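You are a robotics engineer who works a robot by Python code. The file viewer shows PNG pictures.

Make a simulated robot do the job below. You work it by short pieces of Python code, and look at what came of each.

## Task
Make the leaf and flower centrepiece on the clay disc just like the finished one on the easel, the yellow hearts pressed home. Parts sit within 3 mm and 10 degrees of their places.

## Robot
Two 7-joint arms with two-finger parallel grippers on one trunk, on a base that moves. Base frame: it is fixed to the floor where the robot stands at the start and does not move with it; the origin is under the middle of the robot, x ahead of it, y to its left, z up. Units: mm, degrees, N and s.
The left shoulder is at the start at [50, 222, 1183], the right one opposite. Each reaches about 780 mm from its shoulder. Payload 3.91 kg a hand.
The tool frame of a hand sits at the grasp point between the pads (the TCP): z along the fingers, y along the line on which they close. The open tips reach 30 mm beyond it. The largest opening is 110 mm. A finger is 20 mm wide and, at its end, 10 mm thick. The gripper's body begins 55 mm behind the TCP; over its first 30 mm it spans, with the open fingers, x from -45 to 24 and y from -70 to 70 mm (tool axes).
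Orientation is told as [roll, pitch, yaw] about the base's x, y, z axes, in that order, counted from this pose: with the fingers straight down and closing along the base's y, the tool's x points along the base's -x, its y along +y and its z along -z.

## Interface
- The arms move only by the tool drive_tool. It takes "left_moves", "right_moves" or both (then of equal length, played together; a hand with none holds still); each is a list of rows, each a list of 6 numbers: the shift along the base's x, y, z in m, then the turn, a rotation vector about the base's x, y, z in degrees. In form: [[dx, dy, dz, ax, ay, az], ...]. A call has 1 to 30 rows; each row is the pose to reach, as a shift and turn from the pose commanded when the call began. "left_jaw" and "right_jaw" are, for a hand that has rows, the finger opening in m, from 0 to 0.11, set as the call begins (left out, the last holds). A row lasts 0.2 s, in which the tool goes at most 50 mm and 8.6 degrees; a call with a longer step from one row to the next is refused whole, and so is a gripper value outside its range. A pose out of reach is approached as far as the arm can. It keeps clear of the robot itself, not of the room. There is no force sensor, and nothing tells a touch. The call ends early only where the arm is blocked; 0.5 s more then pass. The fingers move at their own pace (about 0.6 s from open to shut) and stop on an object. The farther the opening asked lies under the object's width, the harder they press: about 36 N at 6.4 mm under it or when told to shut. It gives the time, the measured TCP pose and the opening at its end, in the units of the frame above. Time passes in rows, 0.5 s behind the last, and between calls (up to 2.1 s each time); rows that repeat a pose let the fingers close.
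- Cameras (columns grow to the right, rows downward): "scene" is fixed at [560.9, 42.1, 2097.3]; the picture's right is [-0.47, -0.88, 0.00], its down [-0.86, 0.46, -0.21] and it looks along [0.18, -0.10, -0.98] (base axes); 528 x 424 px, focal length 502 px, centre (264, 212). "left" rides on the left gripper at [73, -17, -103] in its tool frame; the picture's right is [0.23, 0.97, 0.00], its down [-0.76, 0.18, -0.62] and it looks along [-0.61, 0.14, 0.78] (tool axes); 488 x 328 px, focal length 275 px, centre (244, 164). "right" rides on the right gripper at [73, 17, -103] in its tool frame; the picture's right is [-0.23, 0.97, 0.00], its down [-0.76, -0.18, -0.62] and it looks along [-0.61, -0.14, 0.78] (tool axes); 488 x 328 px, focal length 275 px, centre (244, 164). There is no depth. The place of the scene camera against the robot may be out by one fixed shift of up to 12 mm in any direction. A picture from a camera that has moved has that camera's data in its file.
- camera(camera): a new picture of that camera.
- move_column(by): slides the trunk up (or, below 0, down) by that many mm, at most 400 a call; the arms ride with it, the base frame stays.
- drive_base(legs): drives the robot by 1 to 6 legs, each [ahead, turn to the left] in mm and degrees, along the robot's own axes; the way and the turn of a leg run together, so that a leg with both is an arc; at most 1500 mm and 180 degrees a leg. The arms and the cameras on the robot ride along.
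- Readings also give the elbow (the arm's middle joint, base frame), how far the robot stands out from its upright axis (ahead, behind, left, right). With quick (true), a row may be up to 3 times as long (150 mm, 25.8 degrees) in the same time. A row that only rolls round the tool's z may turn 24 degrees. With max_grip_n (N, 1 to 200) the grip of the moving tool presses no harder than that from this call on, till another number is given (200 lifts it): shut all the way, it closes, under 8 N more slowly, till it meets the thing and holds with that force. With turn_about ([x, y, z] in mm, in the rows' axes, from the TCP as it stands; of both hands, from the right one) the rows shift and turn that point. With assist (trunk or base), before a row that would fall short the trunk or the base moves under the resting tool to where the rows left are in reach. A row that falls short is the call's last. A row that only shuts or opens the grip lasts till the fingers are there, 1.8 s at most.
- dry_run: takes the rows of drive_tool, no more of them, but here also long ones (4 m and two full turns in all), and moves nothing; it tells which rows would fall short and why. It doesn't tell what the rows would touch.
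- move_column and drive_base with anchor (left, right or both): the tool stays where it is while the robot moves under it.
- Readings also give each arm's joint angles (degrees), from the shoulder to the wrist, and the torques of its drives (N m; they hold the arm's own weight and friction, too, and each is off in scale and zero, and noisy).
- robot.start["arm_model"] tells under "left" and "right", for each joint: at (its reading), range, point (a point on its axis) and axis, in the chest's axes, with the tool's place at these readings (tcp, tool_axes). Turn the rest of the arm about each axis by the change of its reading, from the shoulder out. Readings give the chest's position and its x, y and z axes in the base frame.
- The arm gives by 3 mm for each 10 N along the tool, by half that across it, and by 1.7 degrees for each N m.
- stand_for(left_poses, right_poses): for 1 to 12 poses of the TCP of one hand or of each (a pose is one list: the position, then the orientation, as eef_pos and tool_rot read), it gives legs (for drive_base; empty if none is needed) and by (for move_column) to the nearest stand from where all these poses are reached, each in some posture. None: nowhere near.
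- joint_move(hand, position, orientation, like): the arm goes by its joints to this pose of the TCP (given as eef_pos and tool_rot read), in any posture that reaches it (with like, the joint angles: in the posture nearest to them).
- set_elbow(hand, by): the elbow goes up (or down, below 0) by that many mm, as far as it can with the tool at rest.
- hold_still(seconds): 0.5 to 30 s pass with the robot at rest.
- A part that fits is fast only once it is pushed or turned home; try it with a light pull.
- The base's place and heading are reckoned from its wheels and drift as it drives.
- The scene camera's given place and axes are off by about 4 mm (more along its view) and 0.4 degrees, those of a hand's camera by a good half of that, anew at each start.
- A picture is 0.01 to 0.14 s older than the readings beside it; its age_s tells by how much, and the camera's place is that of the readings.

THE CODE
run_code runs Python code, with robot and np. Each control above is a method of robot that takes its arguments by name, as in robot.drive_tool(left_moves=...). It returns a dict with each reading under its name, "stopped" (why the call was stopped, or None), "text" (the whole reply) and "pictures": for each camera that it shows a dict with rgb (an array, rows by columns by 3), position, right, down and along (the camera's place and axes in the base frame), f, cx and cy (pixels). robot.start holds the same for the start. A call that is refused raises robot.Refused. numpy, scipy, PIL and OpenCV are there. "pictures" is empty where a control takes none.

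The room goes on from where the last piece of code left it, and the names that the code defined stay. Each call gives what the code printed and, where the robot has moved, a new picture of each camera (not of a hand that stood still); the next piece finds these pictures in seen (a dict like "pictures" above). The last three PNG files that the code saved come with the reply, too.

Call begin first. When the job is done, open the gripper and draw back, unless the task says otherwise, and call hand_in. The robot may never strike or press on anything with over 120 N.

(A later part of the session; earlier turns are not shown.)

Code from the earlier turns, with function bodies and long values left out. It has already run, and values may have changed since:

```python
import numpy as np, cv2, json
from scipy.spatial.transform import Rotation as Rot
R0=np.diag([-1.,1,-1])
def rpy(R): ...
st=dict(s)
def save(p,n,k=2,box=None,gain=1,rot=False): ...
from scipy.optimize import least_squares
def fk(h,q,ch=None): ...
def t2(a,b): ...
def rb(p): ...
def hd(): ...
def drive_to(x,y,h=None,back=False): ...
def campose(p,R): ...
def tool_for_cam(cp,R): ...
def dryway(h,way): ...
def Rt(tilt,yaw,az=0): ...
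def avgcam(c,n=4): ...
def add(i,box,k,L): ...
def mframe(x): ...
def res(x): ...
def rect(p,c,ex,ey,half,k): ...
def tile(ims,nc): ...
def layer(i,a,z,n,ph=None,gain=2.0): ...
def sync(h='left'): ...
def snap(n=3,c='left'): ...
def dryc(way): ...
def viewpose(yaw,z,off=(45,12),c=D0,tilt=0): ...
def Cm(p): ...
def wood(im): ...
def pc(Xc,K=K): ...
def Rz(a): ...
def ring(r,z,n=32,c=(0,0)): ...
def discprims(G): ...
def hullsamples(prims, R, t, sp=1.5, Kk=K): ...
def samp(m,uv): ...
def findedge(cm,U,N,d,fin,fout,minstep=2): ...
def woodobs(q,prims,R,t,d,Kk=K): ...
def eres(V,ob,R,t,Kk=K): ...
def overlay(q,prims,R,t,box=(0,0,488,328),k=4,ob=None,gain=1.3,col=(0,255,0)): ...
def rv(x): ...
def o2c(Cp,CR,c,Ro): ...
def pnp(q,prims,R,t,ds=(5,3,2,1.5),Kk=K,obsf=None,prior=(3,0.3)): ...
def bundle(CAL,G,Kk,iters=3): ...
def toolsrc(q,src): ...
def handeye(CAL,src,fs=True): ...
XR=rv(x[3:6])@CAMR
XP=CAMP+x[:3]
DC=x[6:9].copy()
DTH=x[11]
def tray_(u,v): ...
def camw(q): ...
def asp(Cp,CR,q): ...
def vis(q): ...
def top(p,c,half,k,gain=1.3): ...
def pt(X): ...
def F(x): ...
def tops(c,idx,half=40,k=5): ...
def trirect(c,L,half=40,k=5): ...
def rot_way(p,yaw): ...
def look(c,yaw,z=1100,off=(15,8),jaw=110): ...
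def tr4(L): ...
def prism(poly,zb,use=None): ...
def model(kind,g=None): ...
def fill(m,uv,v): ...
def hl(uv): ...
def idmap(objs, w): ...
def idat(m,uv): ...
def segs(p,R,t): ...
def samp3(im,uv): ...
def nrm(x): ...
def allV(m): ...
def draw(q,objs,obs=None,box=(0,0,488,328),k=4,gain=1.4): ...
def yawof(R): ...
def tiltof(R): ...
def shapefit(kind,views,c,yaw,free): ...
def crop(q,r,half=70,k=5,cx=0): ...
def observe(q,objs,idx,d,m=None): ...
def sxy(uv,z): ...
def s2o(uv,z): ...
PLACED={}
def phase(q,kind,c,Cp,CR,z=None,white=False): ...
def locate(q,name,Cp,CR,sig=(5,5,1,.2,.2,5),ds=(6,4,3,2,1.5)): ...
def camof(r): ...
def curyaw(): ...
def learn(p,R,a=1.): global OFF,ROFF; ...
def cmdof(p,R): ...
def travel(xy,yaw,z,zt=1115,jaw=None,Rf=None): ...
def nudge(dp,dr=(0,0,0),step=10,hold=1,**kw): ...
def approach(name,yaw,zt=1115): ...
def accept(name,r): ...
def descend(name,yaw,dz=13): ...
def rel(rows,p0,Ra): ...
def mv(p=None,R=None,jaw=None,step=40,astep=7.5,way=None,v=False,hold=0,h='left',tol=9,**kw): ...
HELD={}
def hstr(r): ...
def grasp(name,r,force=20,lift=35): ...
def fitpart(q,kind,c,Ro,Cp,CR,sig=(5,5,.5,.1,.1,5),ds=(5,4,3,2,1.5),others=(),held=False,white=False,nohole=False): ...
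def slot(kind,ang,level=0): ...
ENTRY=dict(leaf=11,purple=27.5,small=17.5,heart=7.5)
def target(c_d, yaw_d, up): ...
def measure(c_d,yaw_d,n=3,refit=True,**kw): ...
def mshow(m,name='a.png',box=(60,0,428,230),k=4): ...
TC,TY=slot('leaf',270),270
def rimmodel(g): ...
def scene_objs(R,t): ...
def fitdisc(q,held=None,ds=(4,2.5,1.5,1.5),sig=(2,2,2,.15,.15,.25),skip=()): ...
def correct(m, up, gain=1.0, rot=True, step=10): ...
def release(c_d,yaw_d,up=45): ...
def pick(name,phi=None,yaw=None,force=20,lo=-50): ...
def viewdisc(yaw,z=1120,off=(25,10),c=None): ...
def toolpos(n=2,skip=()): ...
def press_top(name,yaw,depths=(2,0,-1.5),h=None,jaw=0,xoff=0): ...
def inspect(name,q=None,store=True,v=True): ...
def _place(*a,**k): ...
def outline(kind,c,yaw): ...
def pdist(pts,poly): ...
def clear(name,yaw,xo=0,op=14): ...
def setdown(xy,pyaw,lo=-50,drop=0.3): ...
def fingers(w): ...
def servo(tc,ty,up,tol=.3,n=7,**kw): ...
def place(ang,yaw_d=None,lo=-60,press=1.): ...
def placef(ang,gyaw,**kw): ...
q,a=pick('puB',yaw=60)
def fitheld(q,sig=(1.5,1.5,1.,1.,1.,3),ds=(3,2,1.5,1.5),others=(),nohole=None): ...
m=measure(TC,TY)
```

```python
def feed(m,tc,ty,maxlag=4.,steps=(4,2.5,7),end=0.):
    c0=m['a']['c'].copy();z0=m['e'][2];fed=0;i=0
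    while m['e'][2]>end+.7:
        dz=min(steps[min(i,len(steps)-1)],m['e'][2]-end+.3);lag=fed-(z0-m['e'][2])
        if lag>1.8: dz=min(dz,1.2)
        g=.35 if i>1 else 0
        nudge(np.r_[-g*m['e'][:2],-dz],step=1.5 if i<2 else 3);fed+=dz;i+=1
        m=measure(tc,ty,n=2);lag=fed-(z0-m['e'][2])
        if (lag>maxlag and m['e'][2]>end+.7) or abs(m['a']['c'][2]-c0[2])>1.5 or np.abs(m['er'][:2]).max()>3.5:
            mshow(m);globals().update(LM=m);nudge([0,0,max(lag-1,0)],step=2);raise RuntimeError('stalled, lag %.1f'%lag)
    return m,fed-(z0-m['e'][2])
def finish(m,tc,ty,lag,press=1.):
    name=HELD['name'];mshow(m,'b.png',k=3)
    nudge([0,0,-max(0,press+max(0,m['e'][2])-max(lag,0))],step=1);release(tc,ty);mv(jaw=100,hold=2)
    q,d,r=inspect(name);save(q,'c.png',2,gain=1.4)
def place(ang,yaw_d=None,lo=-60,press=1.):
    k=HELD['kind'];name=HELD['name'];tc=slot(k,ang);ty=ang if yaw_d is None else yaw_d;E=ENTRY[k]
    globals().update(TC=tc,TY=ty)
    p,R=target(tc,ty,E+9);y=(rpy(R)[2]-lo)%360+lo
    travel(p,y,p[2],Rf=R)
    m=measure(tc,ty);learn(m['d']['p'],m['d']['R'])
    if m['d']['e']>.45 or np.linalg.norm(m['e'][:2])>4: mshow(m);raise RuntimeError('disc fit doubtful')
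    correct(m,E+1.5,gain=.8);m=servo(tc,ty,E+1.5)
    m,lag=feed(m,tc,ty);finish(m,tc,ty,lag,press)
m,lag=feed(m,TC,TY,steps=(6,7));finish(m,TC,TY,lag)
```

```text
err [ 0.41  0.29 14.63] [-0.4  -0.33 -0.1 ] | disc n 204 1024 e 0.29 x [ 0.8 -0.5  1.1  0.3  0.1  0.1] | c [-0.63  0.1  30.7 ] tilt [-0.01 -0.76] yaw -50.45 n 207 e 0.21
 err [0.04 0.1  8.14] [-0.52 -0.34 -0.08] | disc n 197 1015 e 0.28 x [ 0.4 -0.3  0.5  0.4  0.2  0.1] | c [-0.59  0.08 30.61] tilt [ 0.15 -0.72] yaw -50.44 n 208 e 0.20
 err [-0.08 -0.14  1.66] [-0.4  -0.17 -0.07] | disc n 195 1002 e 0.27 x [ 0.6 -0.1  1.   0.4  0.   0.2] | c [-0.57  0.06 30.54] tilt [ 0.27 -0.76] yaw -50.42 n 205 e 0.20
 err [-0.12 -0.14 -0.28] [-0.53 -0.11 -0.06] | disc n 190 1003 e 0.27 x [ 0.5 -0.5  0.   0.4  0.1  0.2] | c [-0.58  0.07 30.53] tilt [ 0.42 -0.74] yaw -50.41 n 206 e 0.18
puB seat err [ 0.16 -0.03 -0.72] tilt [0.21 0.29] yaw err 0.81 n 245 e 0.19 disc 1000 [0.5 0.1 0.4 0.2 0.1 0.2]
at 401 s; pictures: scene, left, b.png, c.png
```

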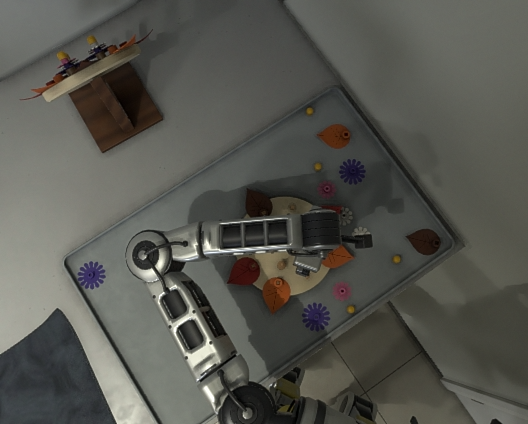

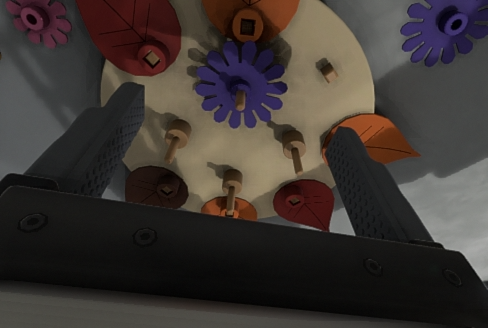

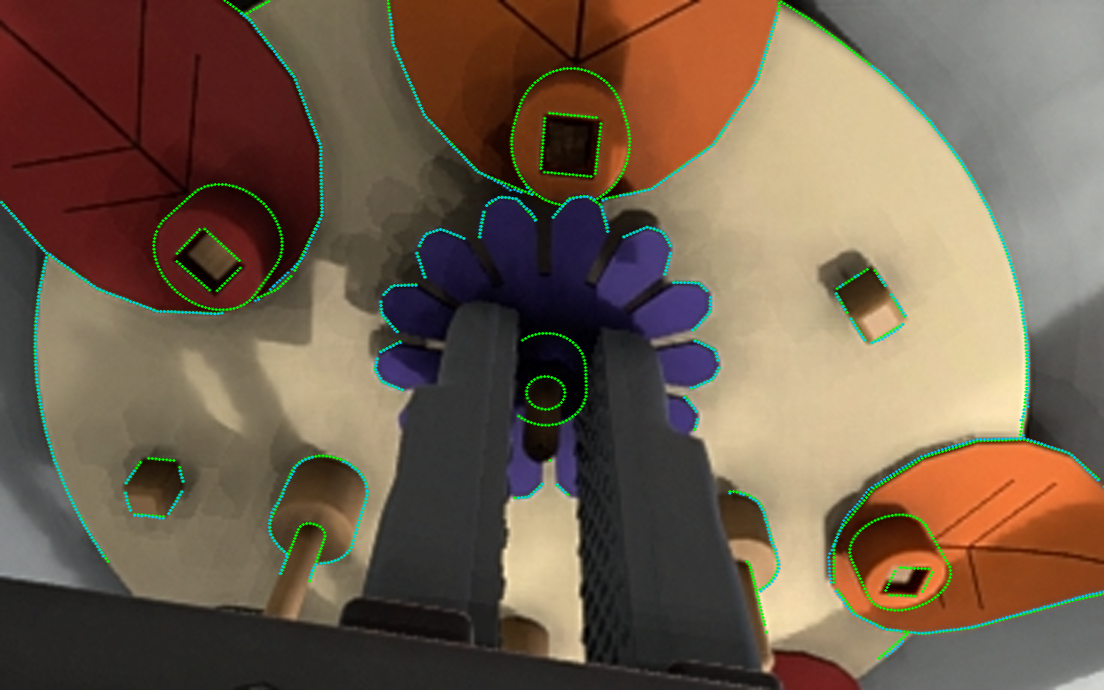

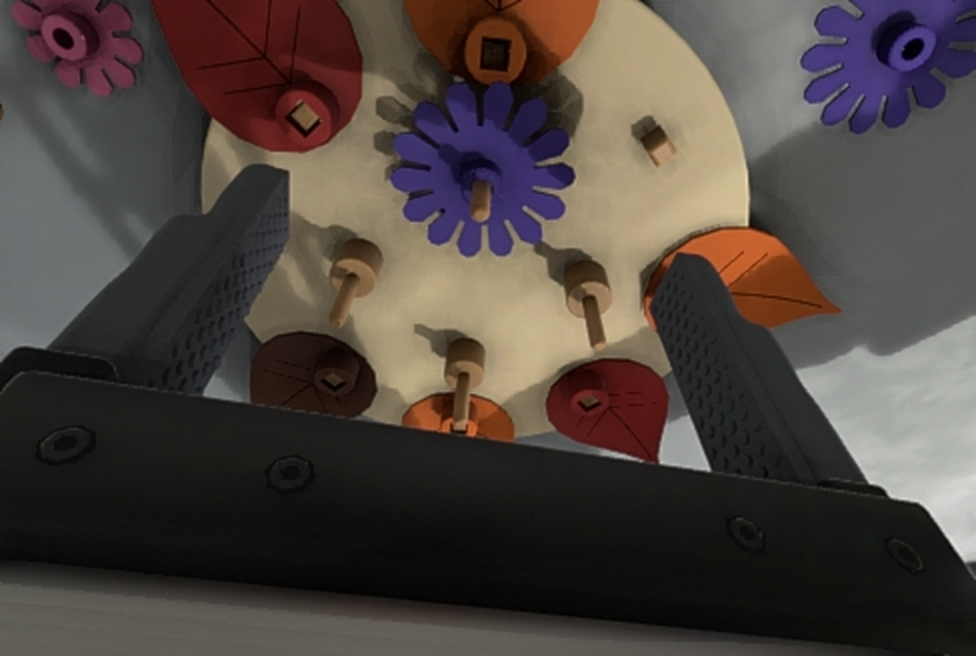

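```python
LW=[.35]
def fitdisc(q,held=None,ds=(4,2.5,1.5,1.5),sig=(.6,.6,.4,.03,.03,.1),skip=()):
    tp,tR=toolsrc(q,'avg');x=np.zeros(6);sig=np.array(sig)
    def tl(x): return tp+x[:3],rv(x[3:])@tR
    def ap(x): p,R=tl(x);return o2c(p+R@XP,R@XR,DC,Rz(DTH))
    for d in ds:
        objs=scene_objs(*ap(x));n=len(objs)
        if held is not None: objs.append(held)
        obs=observe(q,objs,[i for i in range(n) if objs[i].get('name') not in skip and not objs[i].get('white')],d);Xs=[];Es=[];Ns=[];Ws=[]
        for i,ob in list(obs.items()):
            if ob is None: continue
            if i==1: ok=(ob[0]<192)&(ob[1]<192);ob=obs[1]=[a[ok] for a in ob]
            V=allV(objs[i]['m']);X=V[ob[0]]*(1-ob[2][:,None])+V[ob[1]]*ob[2][:,None];w=[1.,.7,0][min(i,2)]
            if i>1: v=PLACED[objs[i]['name']];X=X@v['Ro'].T+v['c'];w={'leaf':LW[0],'heart':.4}.get(v['kind'],.8)
            Xs.append(X);Es.append(ob[3]);Ns.append(ob[4]);Ws.append(np.full(len(X),w))
        X,E,N,Wt=[np.concatenate(a) for a in (Xs,Es,Ns,Ws)]
        def F(x):
            R,t=ap(x);e=((pc(X@R.T+t)-E)*N).sum(1);s_=.3*d/1.5
            return np.r_[Wt*e/(1+(e/s_)**2/4)**.25,.6*x/sig]
        f=least_squares(F,x);x=f.x
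    p,R=tl(x);R_,t_=ap(x);objs=scene_objs(R_,t_)+([held] if held is not None else [])
    return dict(p=p,R=R,x=x,objs=objs,obs=obs,n=len(X),nw=int((Wt==1).sum()),e=((pc(X@R_.T+t_)-E)*N).sum(1).std()*.8)
def refine(views,names=None,iters=2):
    names=names or list(PLACED)
    for it in range(iters):
        FD=[fitdisc(q) for q in views];OBS=[]
        for q,d in zip(views,FD):
            for o in d['objs'][2:]: o['nohole']=PLACED[o['name']]['kind']!='leaf'
            OBS.append(observe(q,d['objs'],range(2,len(d['objs'])),2.5 if it==0 else 1.5))
        for j,n in enumerate(PLACED):
            if n not in names: continue
            P=PLACED[n];V=allV(model(P['kind']));L=[(ob[j+2],d['objs'][0]) for ob,d in zip(OBS,FD) if ob[j+2] is not None and len(ob[j+2][0])>5]
            if not L: continue
            sg=np.array([1,1,2,3,3,3.]) if P['kind']!='heart' else np.array([1,1,2,.5,.5,.01])
            f=least_squares(lambda x:np.concatenate([eres(V,ob,o['R']@rv(x[3:])@P['Ro'],o['R']@(P['c']+x[:3])+o['t']) for ob,o in L]+[.6*x/sg]),np.zeros(6),loss='soft_l1',f_scale=.3)
            P['c']=P['c']+f.x[:3];P['Ro']=rv(f.x[3:])@P['Ro']
            if it==iters-1: print(n,'err',(P['c']-P['tc']).round(2),'tilt',tiltof(P['Ro']).round(1),'yaw %.1f'%yawof(P['Ro']@Rz(-P['ty'])),'n',len(f.fun),'e %.2f'%f.fun.std())
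    print(np.array([d['x'] for d in FD]).round(2))
    return FD
def survey(yaws=(-40,50,140,225),z=1135,off=(25,10)):
    vs=[]
    if curyaw()>100: yaws=yaws[::-1]
    for y in yaws: vs.append(viewdisc(y,z,off));learn(*toolsrc(vs[-1],'avg'),.5)
    return vs
VS=survey();FD=refine(VS,iters=3)
save(tile([draw(q,d['objs'],None,(40,0,440,215),2) for q,d in zip(VS,FD)],2),'a.png',1)
```

```text
r1 err [ 0.35 -0.03 -0.38] tilt [ 0.  -0.6] yaw -0.1 n 584 e 0.39
oD err [-0.17  0.17  0.71] tilt [-3.  -2.7] yaw -0.2 n 393 e 0.22
oB err [-0.03 -0.06  0.36] tilt [-2.  2.] yaw 0.3 n 470 e 0.32
oA err [ 0.56  0.04 -0.14] tilt [0.9 0.6] yaw -0.3 n 504 e 0.32
bA err [ 0.13  0.23 -0.33] tilt [0.7 0.2] yaw -0.2 n 580 e 0.38
r2 err [-0.02 -0.24 -0.35] tilt [-0.2  0.7] yaw -0.2 n 616 e 0.33
puB err [-0.1  -0.18 -0.37] tilt [-0.1  0.1] yaw 0.8 n 765 e 0.17
[[ 0.52 -0.11 -0.38 -0.01  0.    0.04]
 [ 0.68 -0.5   0.01  0.   -0.02  0.11]
 [-0.05  0.53  0.52  0.02  0.01  0.11]
 [-0.2  -0.42 -0.4   0.01  0.01  0.09]]
at 413 s; pictures: scene, left, a.png
```

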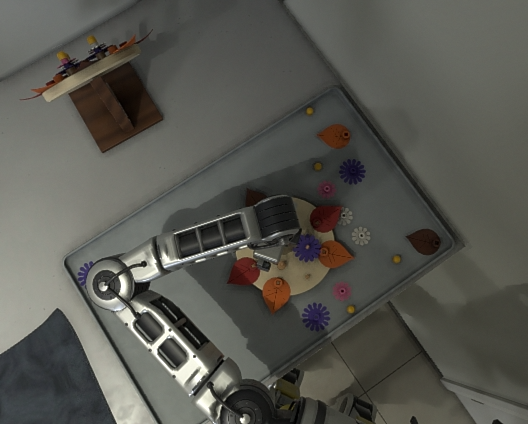

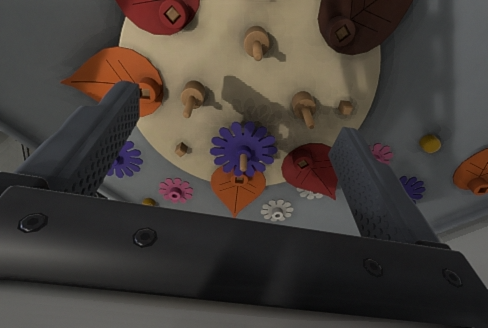

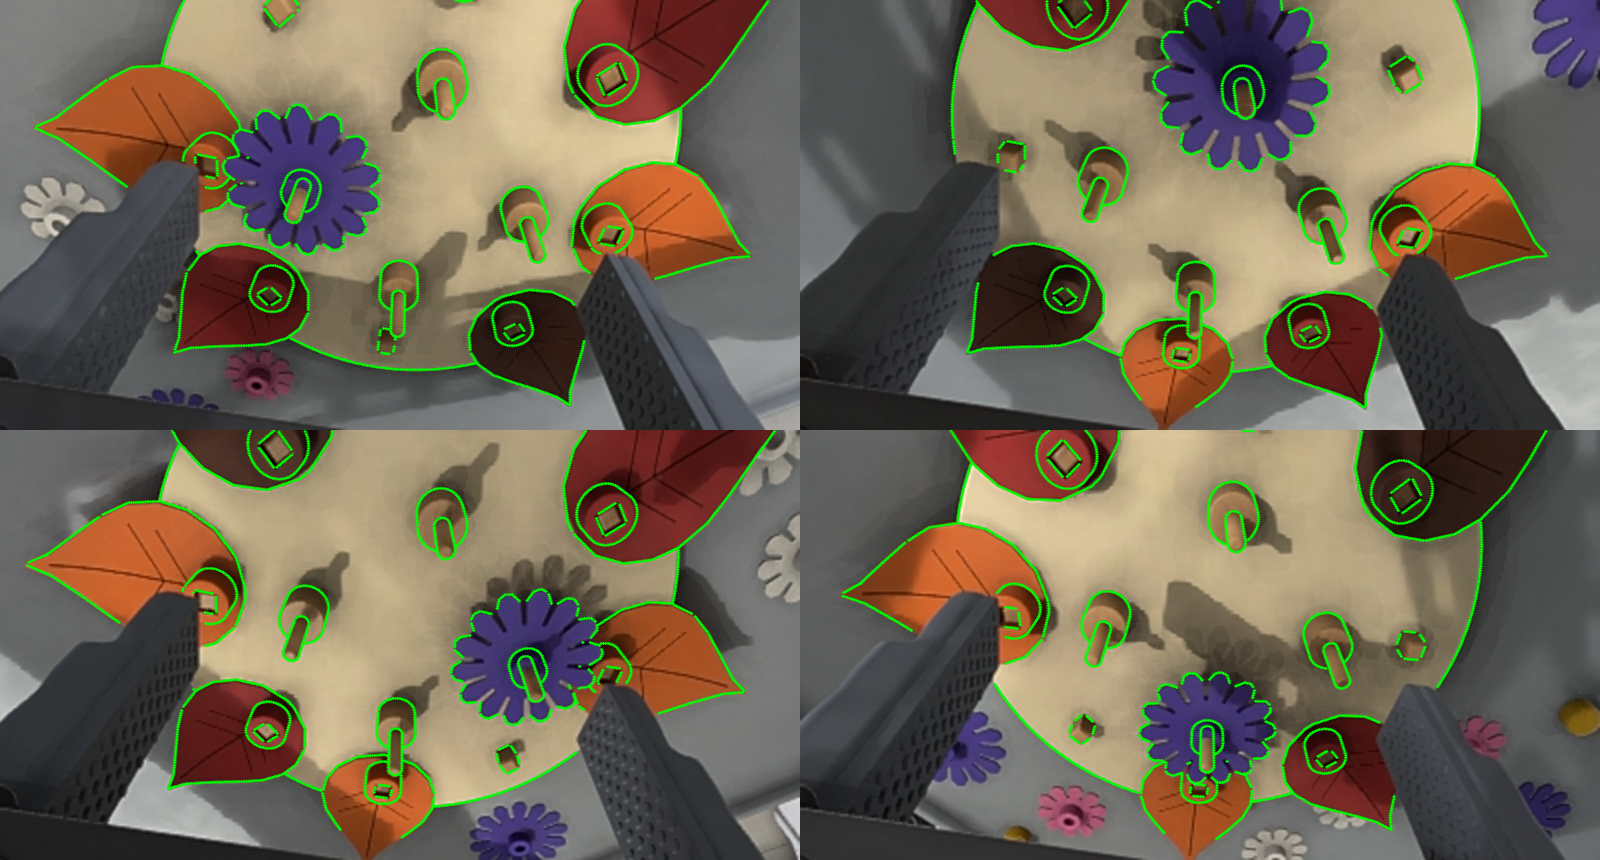

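```python
DTH-=0.08
print(clear('puA',97),clear('puD',7))
q,a=pick('puA',yaw=96.7);placef(45,200)
q,a=pick('puD',yaw=6.7);placef(135,0)
```

```text
{} {}
puA hover [817.3 342.2 996.3] 5.5 268 0.12
puA low [817.29 341.89 996.45] 5.6 292 0.18 to go [ -0.06  -1.11 -13.62]
 open   c [ 0.87  0.54 29.73] tilt [ 0.39 -0.14] yaw -91.16 n 236 e 0.14
 lifted c [ 0.69 -0.03 30.14] tilt [-0.03  0.61] yaw -91.23 n 219 e 0.18 w 12.6
 err [ 0.81  1.5  34.72] [ 0.51 -0.14 -0.09] | disc n 164 1173 e 0.23 x [-0.2  0.5 -0.1 -0.  -0.   0. ] | c [ 0.68 -0.02 30.29] tilt [0.11 0.85] yaw -91.31 n 213 e 0.17
 err [-0.04 -0.04 31.71] [ 0.03 -0.01 -0.06] | disc n 159 1171 e 0.23 x [-0.4 -0.7  1.6 -0.  -0.  -0. ] | c [ 0.7   0.   30.29] tilt [0.16 0.82] yaw -91.25 n 215 e 0.16
 err [ 0.03  0.39 27.97] [ 0.06  0.2  -0.06] | disc n 160 1179 e 0.22 x [ 0.3  0.5  0.7 -0.  -0.  -0. ] | c [ 0.7   0.   30.25] tilt [0.04 0.83] yaw -91.26 n 215 e 0.17
 err [-0.02  0.36 27.57] [ 0.02  0.25 -0.07] | disc n 162 1188 e 0.22 x [ 0.3  0.4  0.5 -0.  -0.  -0.1] | c [ 0.69 -0.   30.26] tilt [-0.02  0.8 ] yaw -91.27 n 216 e 0.18
 err [-0.47 -0.62 29.17] [ 0.04  0.13 -0.07] | disc n 160 1176 e 0.24 x [ 0.   0.9 -0.2 -0.  -0.  -0. ] | c [ 0.68 -0.   30.27] tilt [0.05 0.79] yaw -91.26 n 217 e 0.17
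 err [-0.45 -0.64 29.71] [ 0.03  0.11 -0.07] | disc n 156 1170 e 0.23 x [ 0.1  0.8  0.4 -0.  -0.  -0. ] | c [ 0.68  0.   30.28] tilt [0.07 0.79] yaw -91.26 n 217 e 0.16
 err [ 0.1   0.28 29.24] [ 0.02  0.14 -0.06] | disc n 160 1174 e 0.23 x [-0.3 -1.   0.6 -0.  -0.  -0.1] | c [ 0.7   0.   30.25] tilt [0.09 0.79] yaw -91.25 n 214 e 0.17
 err [-0.6  -0.42 25.3 ] [-0.    0.26 -0.04] | disc n 163 1191 e 0.22 x [-0.1  0.9 -0.1  0.  -0.  -0. ] | c [ 0.7   0.01 30.23] tilt [-0.07  0.78] yaw -91.25 n 217 e 0.18
 err [-0.41 -0.01 22.77] [-0.07  0.41 -0.06] | disc n 165 1208 e 0.22 x [ 0.   0.4 -0.1  0.  -0.  -0. ] | c [ 0.71  0.02 30.22] tilt [-0.18  0.78] yaw -91.25 n 218 e 0.18
 err [-0.04  0.09 15.24] [-0.1   0.14 -0.02] | disc n 174 1235 e 0.25 x [ 0.1 -0.   0.3 -0.  -0.  -0. ] | c [ 0.78 -0.   30.11] tilt [0.01 0.69] yaw -91.22 n 219 e 0.19
 err [-0.12  0.03  8.52] [ 0.03 -0.1  -0.03] | disc n 181 1263 e 0.24 x [-0.   0.   0.1 -0.  -0.  -0. ] | c [ 0.85  0.01 30.06] tilt [0.26 0.76] yaw -91.21 n 213 e 0.19
 err [0.13 0.04 1.39] [-0.08 -0.15 -0.  ] | disc n 184 1277 e 0.24 x [-0.1  0.3 -0.5 -0.  -0.  -0. ] | c [ 0.91 -0.   29.94] tilt [0.32 0.68] yaw -91.18 n 218 e 0.20
 err [0.12 0.05 0.59] [-0.09 -0.31  0.04] | disc n 185 1278 e 0.25 x [-0.5 -0.3  0.4 -0.  -0.  -0.1] | c [ 0.92  0.   29.91] tilt [0.42 0.67] yaw -91.16 n 218 e 0.19
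puA seat err [ 0.08 -0.29 -1.1 ] tilt [-0.11 -0.09] yaw err -1.54 n 252 e 0.18 disc 1209 [ 0.1 -0.1 -0.  -0.  -0.  -0.1]
Traceback (most recent call last):
  File "code71", line 5, in <module>
    q,a=pick('puD',yaw=6.7);placef(135,0)
        ~~~~^^^^^^^^^^^^^^^
  File "code55", line 7, in pick
    q,r=approach(name,gy())
        ~~~~~~~~^^^^^^^^^^^
  File "code46", line 28, in approach
    travel(v['c'][:2]+(R@[8,-4,0])[:2],yaw,1068,jaw=100,zt=zt)
    ~~~~~~^^^^^^^^^^^^^^^^^^^^^^^^^^^^^^^^^^^^^^^^^^^^^^^^^^^^
  File "code46", line 21, in travel
    if not d.startswith('every'): raise RuntimeError(d)
                                  ^^^^^^^^^^^^^^^^^^^^^
RuntimeError: left hand would fall short: row 14 (row 14: joint 4 at its end (1 is at the shoulder); short by 47.0 mm and 0.0 degrees; the last pose is in reach with the trunk moved by -50.0 mm; with assist the robot looks for a place from which the rows are in reach)
at 440 s; pictures: scene, left, b.png, c.png
```

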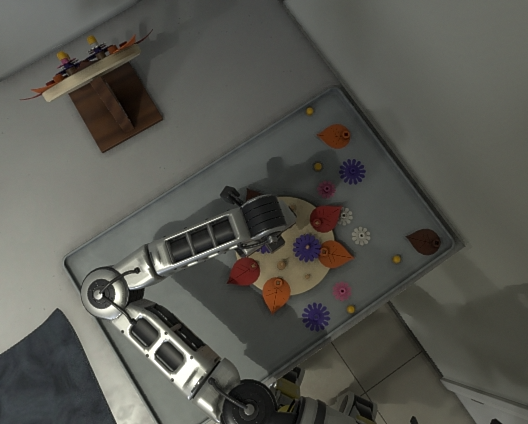

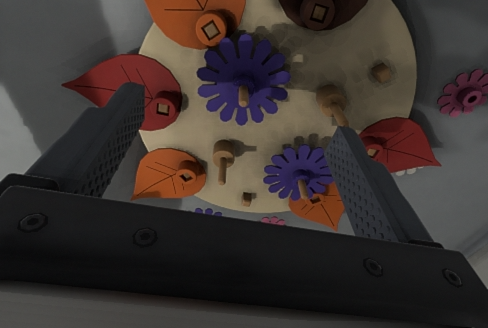

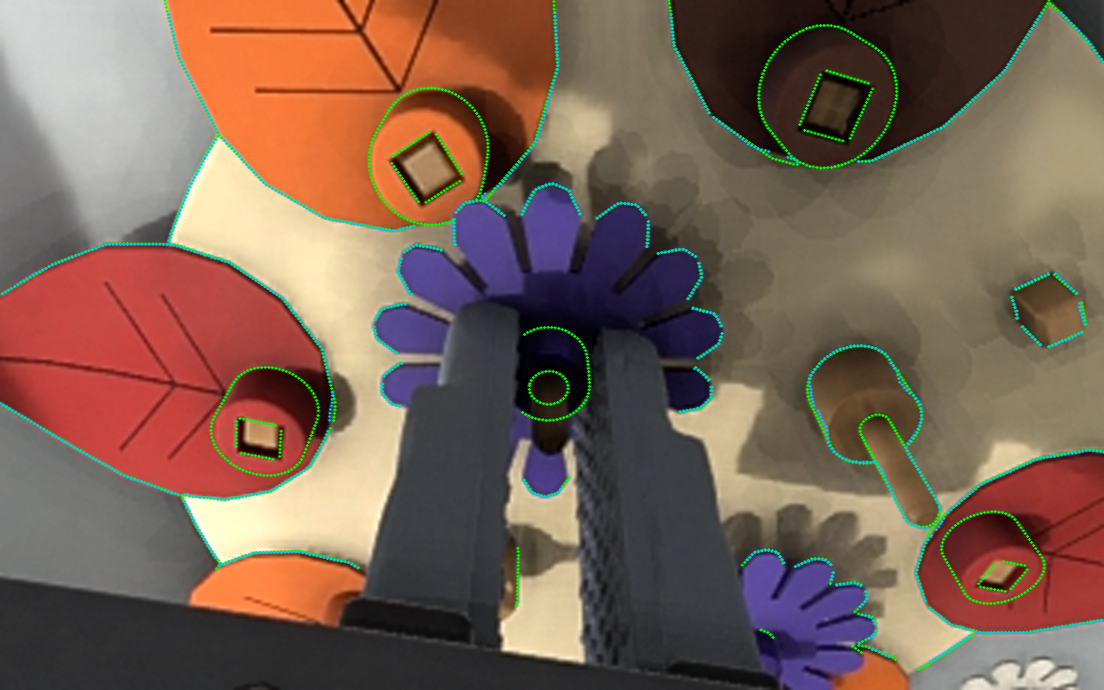

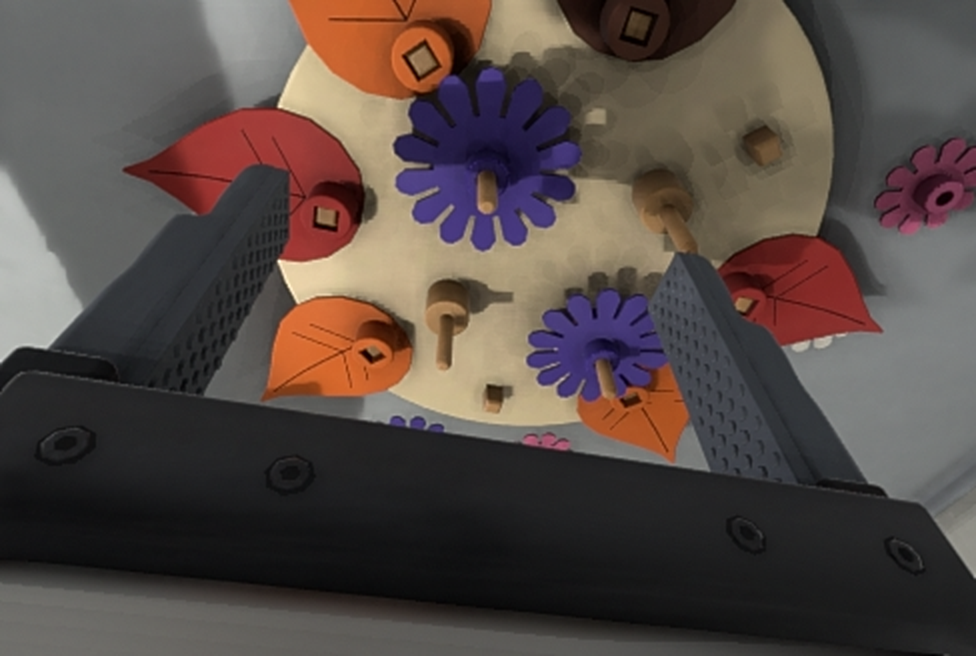

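```python
print(clear('puC',187))
q,a=pick('puC',yaw=186.7);placef(135,20)
print(clear('pk2',7))
q,a=pick('pk2',yaw=6.7);save(crop(q,a,70,7),'a.png',1);placef(135,20)
```

```text
{}
puC hover [ 767.7 -276.8  995.5] -12.2 267 0.1
puC low [ 767.61 -277.37  996.73] -12.1 266 0.12 to go [  0.26   0.35 -12.72]
 open   c [ 0.33 -0.39 31.17] tilt [-0.05  0.07] yaw 161.01 n 234 e 0.12
 lifted c [ 0.22  0.   30.8 ] tilt [-0.22  0.36] yaw 160.91 n 211 e 0.12 w 12.8
 err [ 1.32 -1.06 36.01] [0.29 0.12 0.24] | disc n 191 1224 e 0.26 x [ 0.7  0.  -0.7 -0.  -0.  -0.1] | c [ 0.14  0.04 30.77] tilt [-0.12 -0.52] yaw 161.14 n 197 e 0.17
 err [ 0.13 -0.38 29.89] [ 0.24 -0.16  0.22] | disc n 197 1262 e 0.26 x [ 0.3  0.5  0.4 -0.  -0.  -0.1] | c [ 0.19  0.03 30.57] tilt [-0.39 -0.43] yaw 161.07 n 195 e 0.23
 err [ 0.22 -0.51 28.29] [ 0.17 -0.26  0.25] | disc n 199 1254 e 0.26 x [ 0.5  0.8 -0.8  0.  -0.  -0.1] | c [ 0.17  0.03 30.65] tilt [-0.43 -0.36] yaw 161.08 n 188 e 0.23
 err [ 0.14 -0.39 28.67] [ 0.09 -0.15  0.23] | disc n 198 1256 e 0.26 x [-0.3 -0.1 -0.8  0.  -0.  -0.1] | c [ 0.18  0.03 30.65] tilt [-0.33 -0.31] yaw 161.06 n 185 e 0.20
 err [ 0.18 -0.47 29.45] [ 0.27 -0.18  0.27] | disc n 198 1258 e 0.27 x [-0.4 -0.1 -0.2 -0.  -0.  -0.1] | c [ 0.2   0.03 30.55] tilt [-0.39 -0.49] yaw 161.09 n 193 e 0.23
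 err [-0.34  0.81 29.45] [ 0.03 -0.03  0.23] | disc n 197 1261 e 0.27 x [ 1.3 -0.4 -0.4 -0.  -0.  -0. ] | c [ 0.22  0.03 30.59] tilt [-0.2  -0.27] yaw 161.08 n 193 e 0.21
 err [-0.46  0.44 28.97] [ 0.18 -0.11  0.25] | disc n 194 1256 e 0.27 x [ 0.6  0.6  1.  -0.  -0.1 -0.1] | c [ 0.21  0.02 30.54] tilt [-0.34 -0.4 ] yaw 161.06 n 196 e 0.24
 err [-0.13  0.18 28.83] [ 0.22 -0.11  0.2 ] | disc n 198 1267 e 0.27 x [ 0.3  0.9 -0.9 -0.  -0.  -0.1] | c [ 0.2   0.03 30.55] tilt [-0.37 -0.42] yaw 161.07 n 197 e 0.24
 err [ 0.43  0.46 24.92] [-0.21 -0.07  0.19] | disc n 203 1264 e 0.26 x [ 0.8  0.4  0.6 -0.  -0.  -0. ] | c [ 0.2  -0.   30.72] tilt [-0.18 -0.06] yaw 161.04 n 193 e 0.22
 err [ 0.45  0.2  22.44] [-0.27  0.08  0.21] | disc n 198 1268 e 0.27 x [ 0.3  0.2  0.2 -0.  -0.  -0.1] | c [ 0.24 -0.02 30.69] tilt [ 0.   -0.01] yaw 161.03 n 195 e 0.21
 err [ 0.46 -0.03 15.95] [-0.32  0.06  0.11] | disc n 199 1253 e 0.28 x [ 0.1 -0.1  0.5 -0.  -0.  -0. ] | c [ 0.29 -0.05 30.59] tilt [-0.    0.06] yaw 160.96 n 198 e 0.20
 err [0.22 0.22 9.12] [-0.7   0.07  0.04] | disc n 195 1265 e 0.29 x [-0.4  0.6  0.2 -0.  -0.  -0.1] | c [ 0.36 -0.08 30.38] tilt [0.09 0.41] yaw 160.88 n 200 e 0.22
 err [-0.25  0.2   2.58] [-0.87  0.21  0.02] | disc n 172 1263 e 0.30 x [ 0.1  0.8  0.5 -0.1 -0.1 -0. ] | c [ 0.44 -0.11 30.25] tilt [0.28 0.51] yaw 160.86 n 203 e 0.21
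 err [-0.34  0.21 -0.2 ] [-0.97  0.14 -0.04] | disc n 161 1264 e 0.30 x [-0.3  0.2 -1.3 -0.  -0.  -0.1] | c [ 0.47 -0.08 30.16] tilt [0.3  0.63] yaw 160.82 n 205 e 0.22
puC seat err [-0.23  0.13 -0.81] tilt [0.34 0.86] yaw err 0.00 n 241 e 0.21 disc 1258 [ 0.5 -0.5 -0.9 -0.  -0.  -0. ]
{}
pk2 hover [ 757.2 -204.6  995.5] -14.9 169 0.12
pk2 low [ 757.02 -204.62  995.69] -15.0 196 0.14 to go [  0.53   0.68 -12.74]
 open   c [ 0.58  0.15 31.  ] tilt [ 0.09 -0.16] yaw -21.85 n 136 e 0.15
 lifted c [ 0.54 -0.01 30.19] tilt [-0.05 -0.66] yaw -21.82 n 92 e 0.16 w 13.2
 err [ 0.39 -0.64 28.9 ] [-0.03 -0.19 -0.16] | disc n 181 1366 e 0.24 x [ 0.7 -0.6 -0.5  0.  -0.  -0. ] | c [ 0.72  0.02 29.9 ] tilt [-0.19 -0.72] yaw -21.95 n 83 e 0.23
 err [-0.55  0.48 20.89] [ 0.6   0.65 -0.2 ] | disc n 190 1422 e 0.27 x [ 0.4 -0.3  1.  -0.1 -0.1 -0. ] | c [ 1.22 -0.15 28.75] tilt [ 0.19 -1.27] yaw -22.02 n 91 e 0.26
 err [-0.34  0.31 18.49] [ 0.22  0.89 -0.31] | disc n 192 1420 e 0.26 x [ 0.5  0.8  0.2 -0.  -0.  -0.1] | c [ 1.   -0.13 29.29] tilt [ 0.43 -0.96] yaw -22.13 n 85 e 0.28
 err [-0.33  0.36 17.67] [ 0.32 -0.24  0.31] | disc n 194 1432 e 0.26 x [-0.2 -0.2 -0.2  0.  -0.  -0. ] | c [ 0.92 -0.09 29.37] tilt [ 0.12 -1.42] yaw -21.97 n 89 e 0.32
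 err [-0.84 -0.64 19.12] [ 0.44 -0.27  0.33] | disc n 192 1431 e 0.25 x [ 0.4  0.5 -0.2 -0.  -0.1  0. ] | c [ 0.94 -0.08 29.37] tilt [ 0.09 -1.52] yaw -22.01 n 87 e 0.26
 err [-0.05 -0.4  19.58] [ 1.26 -0.19  0.67] | disc n 192 1416 e 0.25 x [-0.1 -0.1 -0.1 -0.  -0.1 -0. ] | c [ 1.09 -0.03 28.93] tilt [-0.01 -2.36] yaw -21.61 n 88 e 0.25
 err [-0.12 -0.03 18.37] [-1.22  0.44 -0.61] | disc n 185 1414 e 0.25 x [ 1.4  0.7 -0.2 -0.  -0.1  0. ] | c [ 0.96 -0.11 29.55] tilt [ 0.79 -0.87] yaw -22.14 n 87 e 0.26
 err [ 0.06 -0.02 18.52] [ 0.41 -0.61  0.1 ] | disc n 193 1426 e 0.27 x [-0.2 -0.2 -0.3 -0.1 -0.   0.1] | c [ 0.96 -0.08 29.27] tilt [ 0.05 -1.49] yaw -21.92 n 88 e 0.29
 err [ 0.1  -0.44 15.57] [-0.1  -0.04 -0.19] | disc n 197 1438 e 0.25 x [ 0.3  0.2 -0.1 -0.  -0.1  0.1] | c [ 0.99 -0.15 29.38] tilt [ 0.66 -1.06] yaw -22.16 n 88 e 0.23
 err [ 0.14 -0.39 12.15] [-0.37 -0.53 -0.39] | disc n 203 1460 e 0.26 x [ 0.6  0.2 -0.5 -0.  -0.   0. ] | c [ 0.84 -0.15 29.67] tilt [ 0.29 -0.76] yaw -22.40 n 87 e 0.29
 err [-0.08 -0.41  6.04] [-0.77 -0.1  -0.27] | disc n 189 1451 e 0.27 x [-0.1  0.1  0.1 -0.  -0.1 -0. ] | c [ 1.1  -0.16 29.22] tilt [ 0.64 -0.5 ] yaw -22.18 n 86 e 0.30
 err [-0.29 -0.23  0.87] [-0.47 -0.6  -0.25] | disc n 184 1448 e 0.28 x [ 0.5 -0.2 -0.  -0.  -0.   0. ] | c [ 1.17 -0.19 28.82] tilt [ 0.22 -0.63] yaw -22.24 n 85 e 0.25
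 err [-0.24 -0.26  0.82] [-0.43 -0.65 -0.25] | disc n 186 1453 e 0.27 x [ 0.4 -0.2  0.  -0.1 -0.1  0. ] | c [ 1.16 -0.17 28.81] tilt [ 0.21 -0.58] yaw -22.25 n 85 e 0.28
 err [-0.24 -0.31  0.8 ] [-0.35 -0.36 -0.28] | disc n 185 1450 e 0.28 x [ 0.4 -0.2  0.  -0.  -0.   0. ] | c [ 1.21 -0.15 28.74] tilt [ 0.5  -0.78] yaw -22.28 n 84 e 0.26
Traceback (most recent call last):
  File "code72", line 5, in <module>
    q,a=pick('pk2',yaw=6.7);save(crop(q,a,70,7),'a.png',1);placef(135,20)
                                                           ~~~~~~^^^^^^^^
  File "code67", line 6, in placef
    place(ang,ty,lo=gyaw-180,**kw)
    ~~~~~^^^^^^^^^^^^^^^^^^^^^^^^^
  File "code69", line 25, in place
    m,lag=feed(m,tc,ty);finish(m,tc,ty,lag,press)
          ~~~~^^^^^^^^^
  File "code69", line 11, in feed
    mshow(m);globals().update(LM=m);nudge([0,0,max(lag-1,0)],step=2);raise RuntimeError('stalled, lag %.1f'%lag)
                                                                     ^^^^^^^^^^^^^^^^^^^^^^^^^^^^^^^^^^^^^^^^^^^
RuntimeError: stalled, lag 4.4
at 488 s; pictures: scene, left, b.png, c.png, a.png
```

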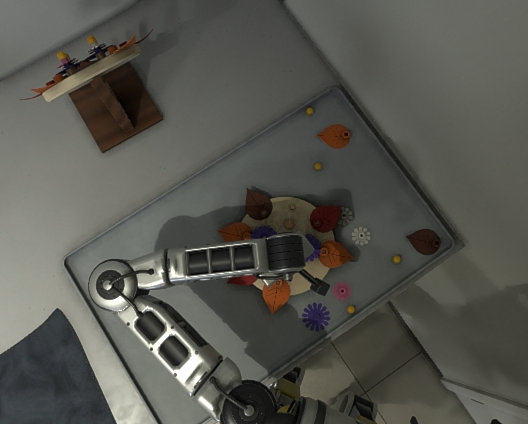

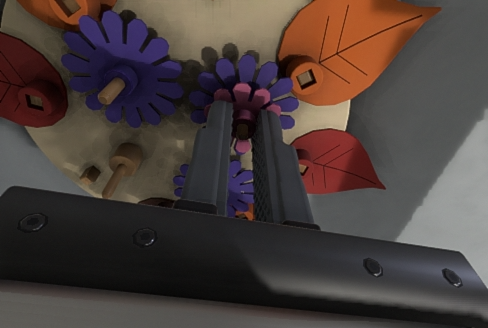

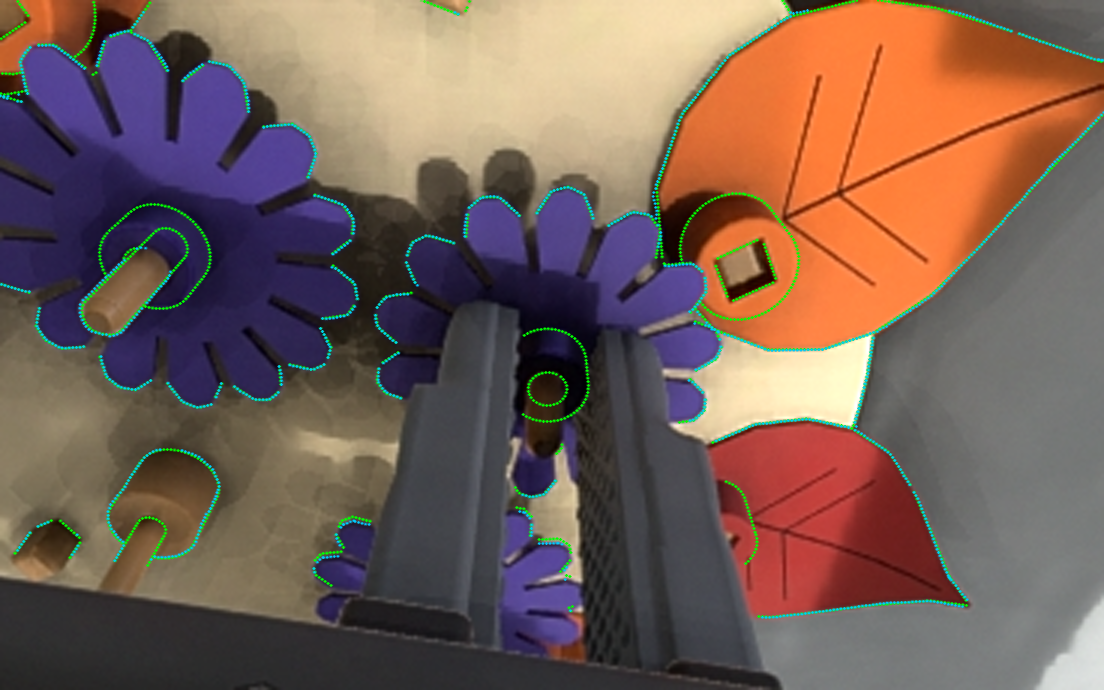

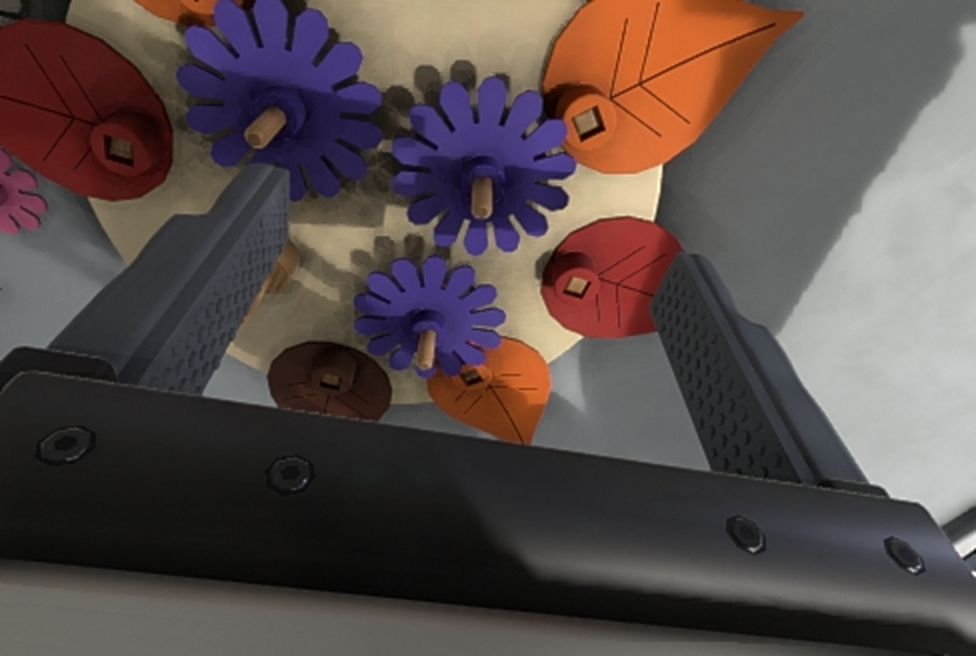

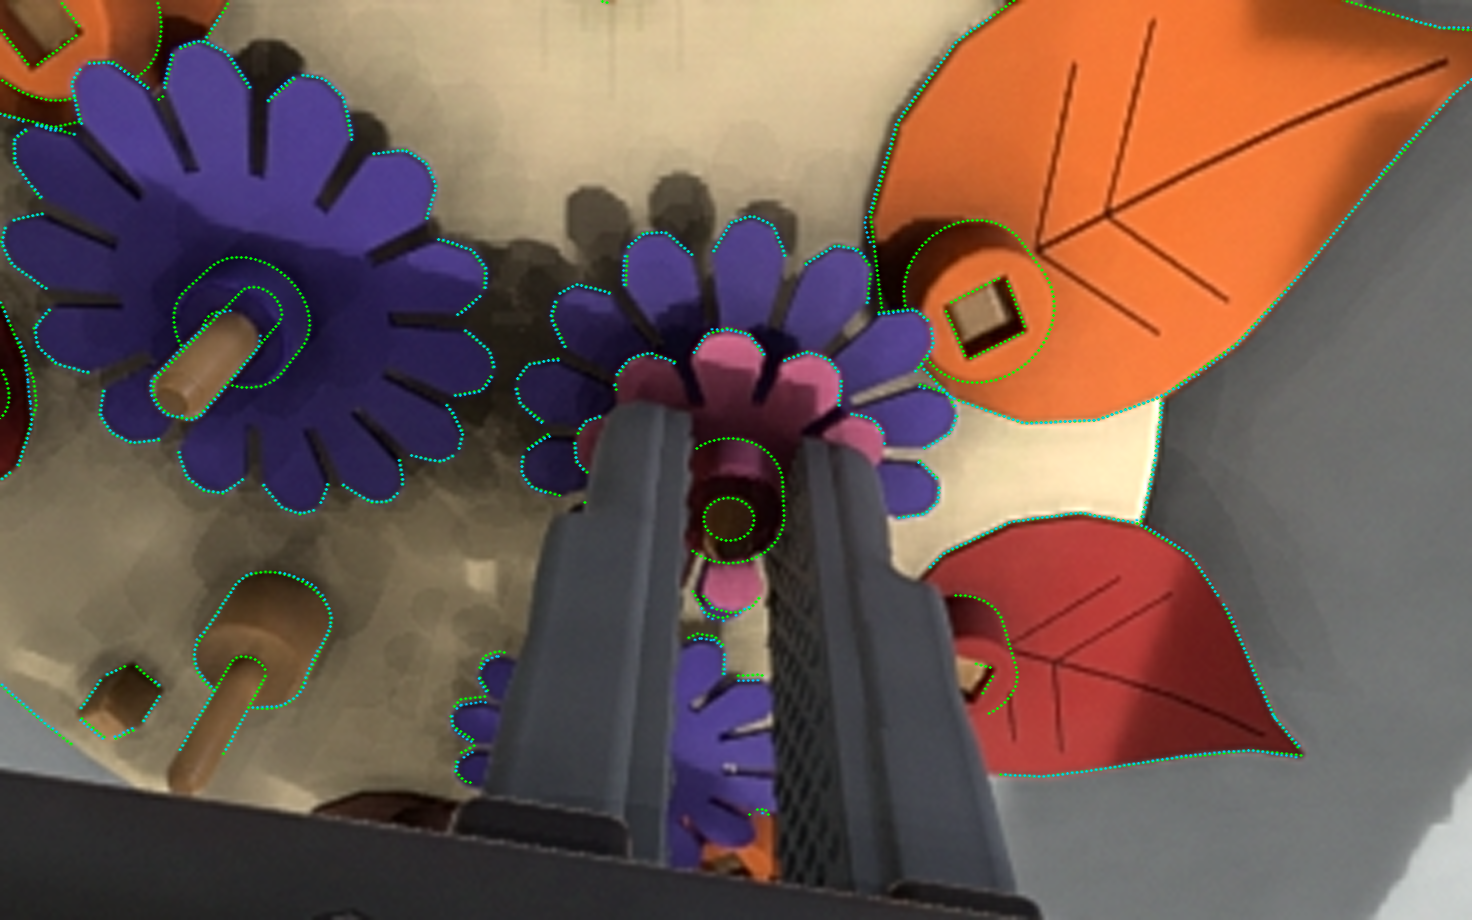

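```python
def measure(c_d,yaw_d,n=3,refit=None,**kw):
    q=snap(n);R,t=o2c(XP,XR,HELD['c'],HELD['Ro']);ho=dict(m=model(HELD['kind']),R=R,t=t,held=True)
    if refit is None: refit=HELD['kind'] in('leaf','purple')
    d=fitdisc(q,ho)
    a=fitheld(q,others=d['objs'][:-1],**kw) if refit else fitheld(q,others=d['objs'][:-1],sig=(.15,.15,1,.1,.1,2 if HELD['kind']!='heart' else .01))
    if a is None: a=dict(c=HELD['c'],Ro=HELD['Ro'],n=0,e=0,o=ho,ob=None)
    c,Ro=(a['c'],a['Ro']) if refit else (HELD['c'],HELD['Ro'])
    pw=d['p']+d['R']@c;e=pw-(DC+Rz(DTH)@c_d);er=Rot.from_matrix(d['R']@Ro@Rz(DTH+yaw_d).T).as_rotvec(degrees=True)
    if VERB: print(' err',e.round(2),er.round(1),'| disc',d['n'],'e %.2f'%d['e'],d['x'][:3].round(1),'|',hstr(a))
    return dict(q=q,d=d,a=a,e=e,er=er)
VERB=True
m=measure(TC,TY);finish(m,TC,TY,1.)
```

```text
err [ 0.44 -0.05 -0.64] [-0.5 -0.9  0.2] | disc 1461 e 0.28 [ 0.  -0.2  0.5] | c [ 0.82 -0.09 29.5 ] tilt [-0.05 -0.66] yaw -22.51 n 82 e 0.27
pk2 seat err [-0.41 -0.51  1.  ] tilt [1.11 0.5 ] yaw err -1.13 n 138 e 0.35 disc 1493 [ 1.1 -0.2  0.3 -0.  -0.   0.1]
at 492 s; pictures: scene, left, b.png, c.png
```

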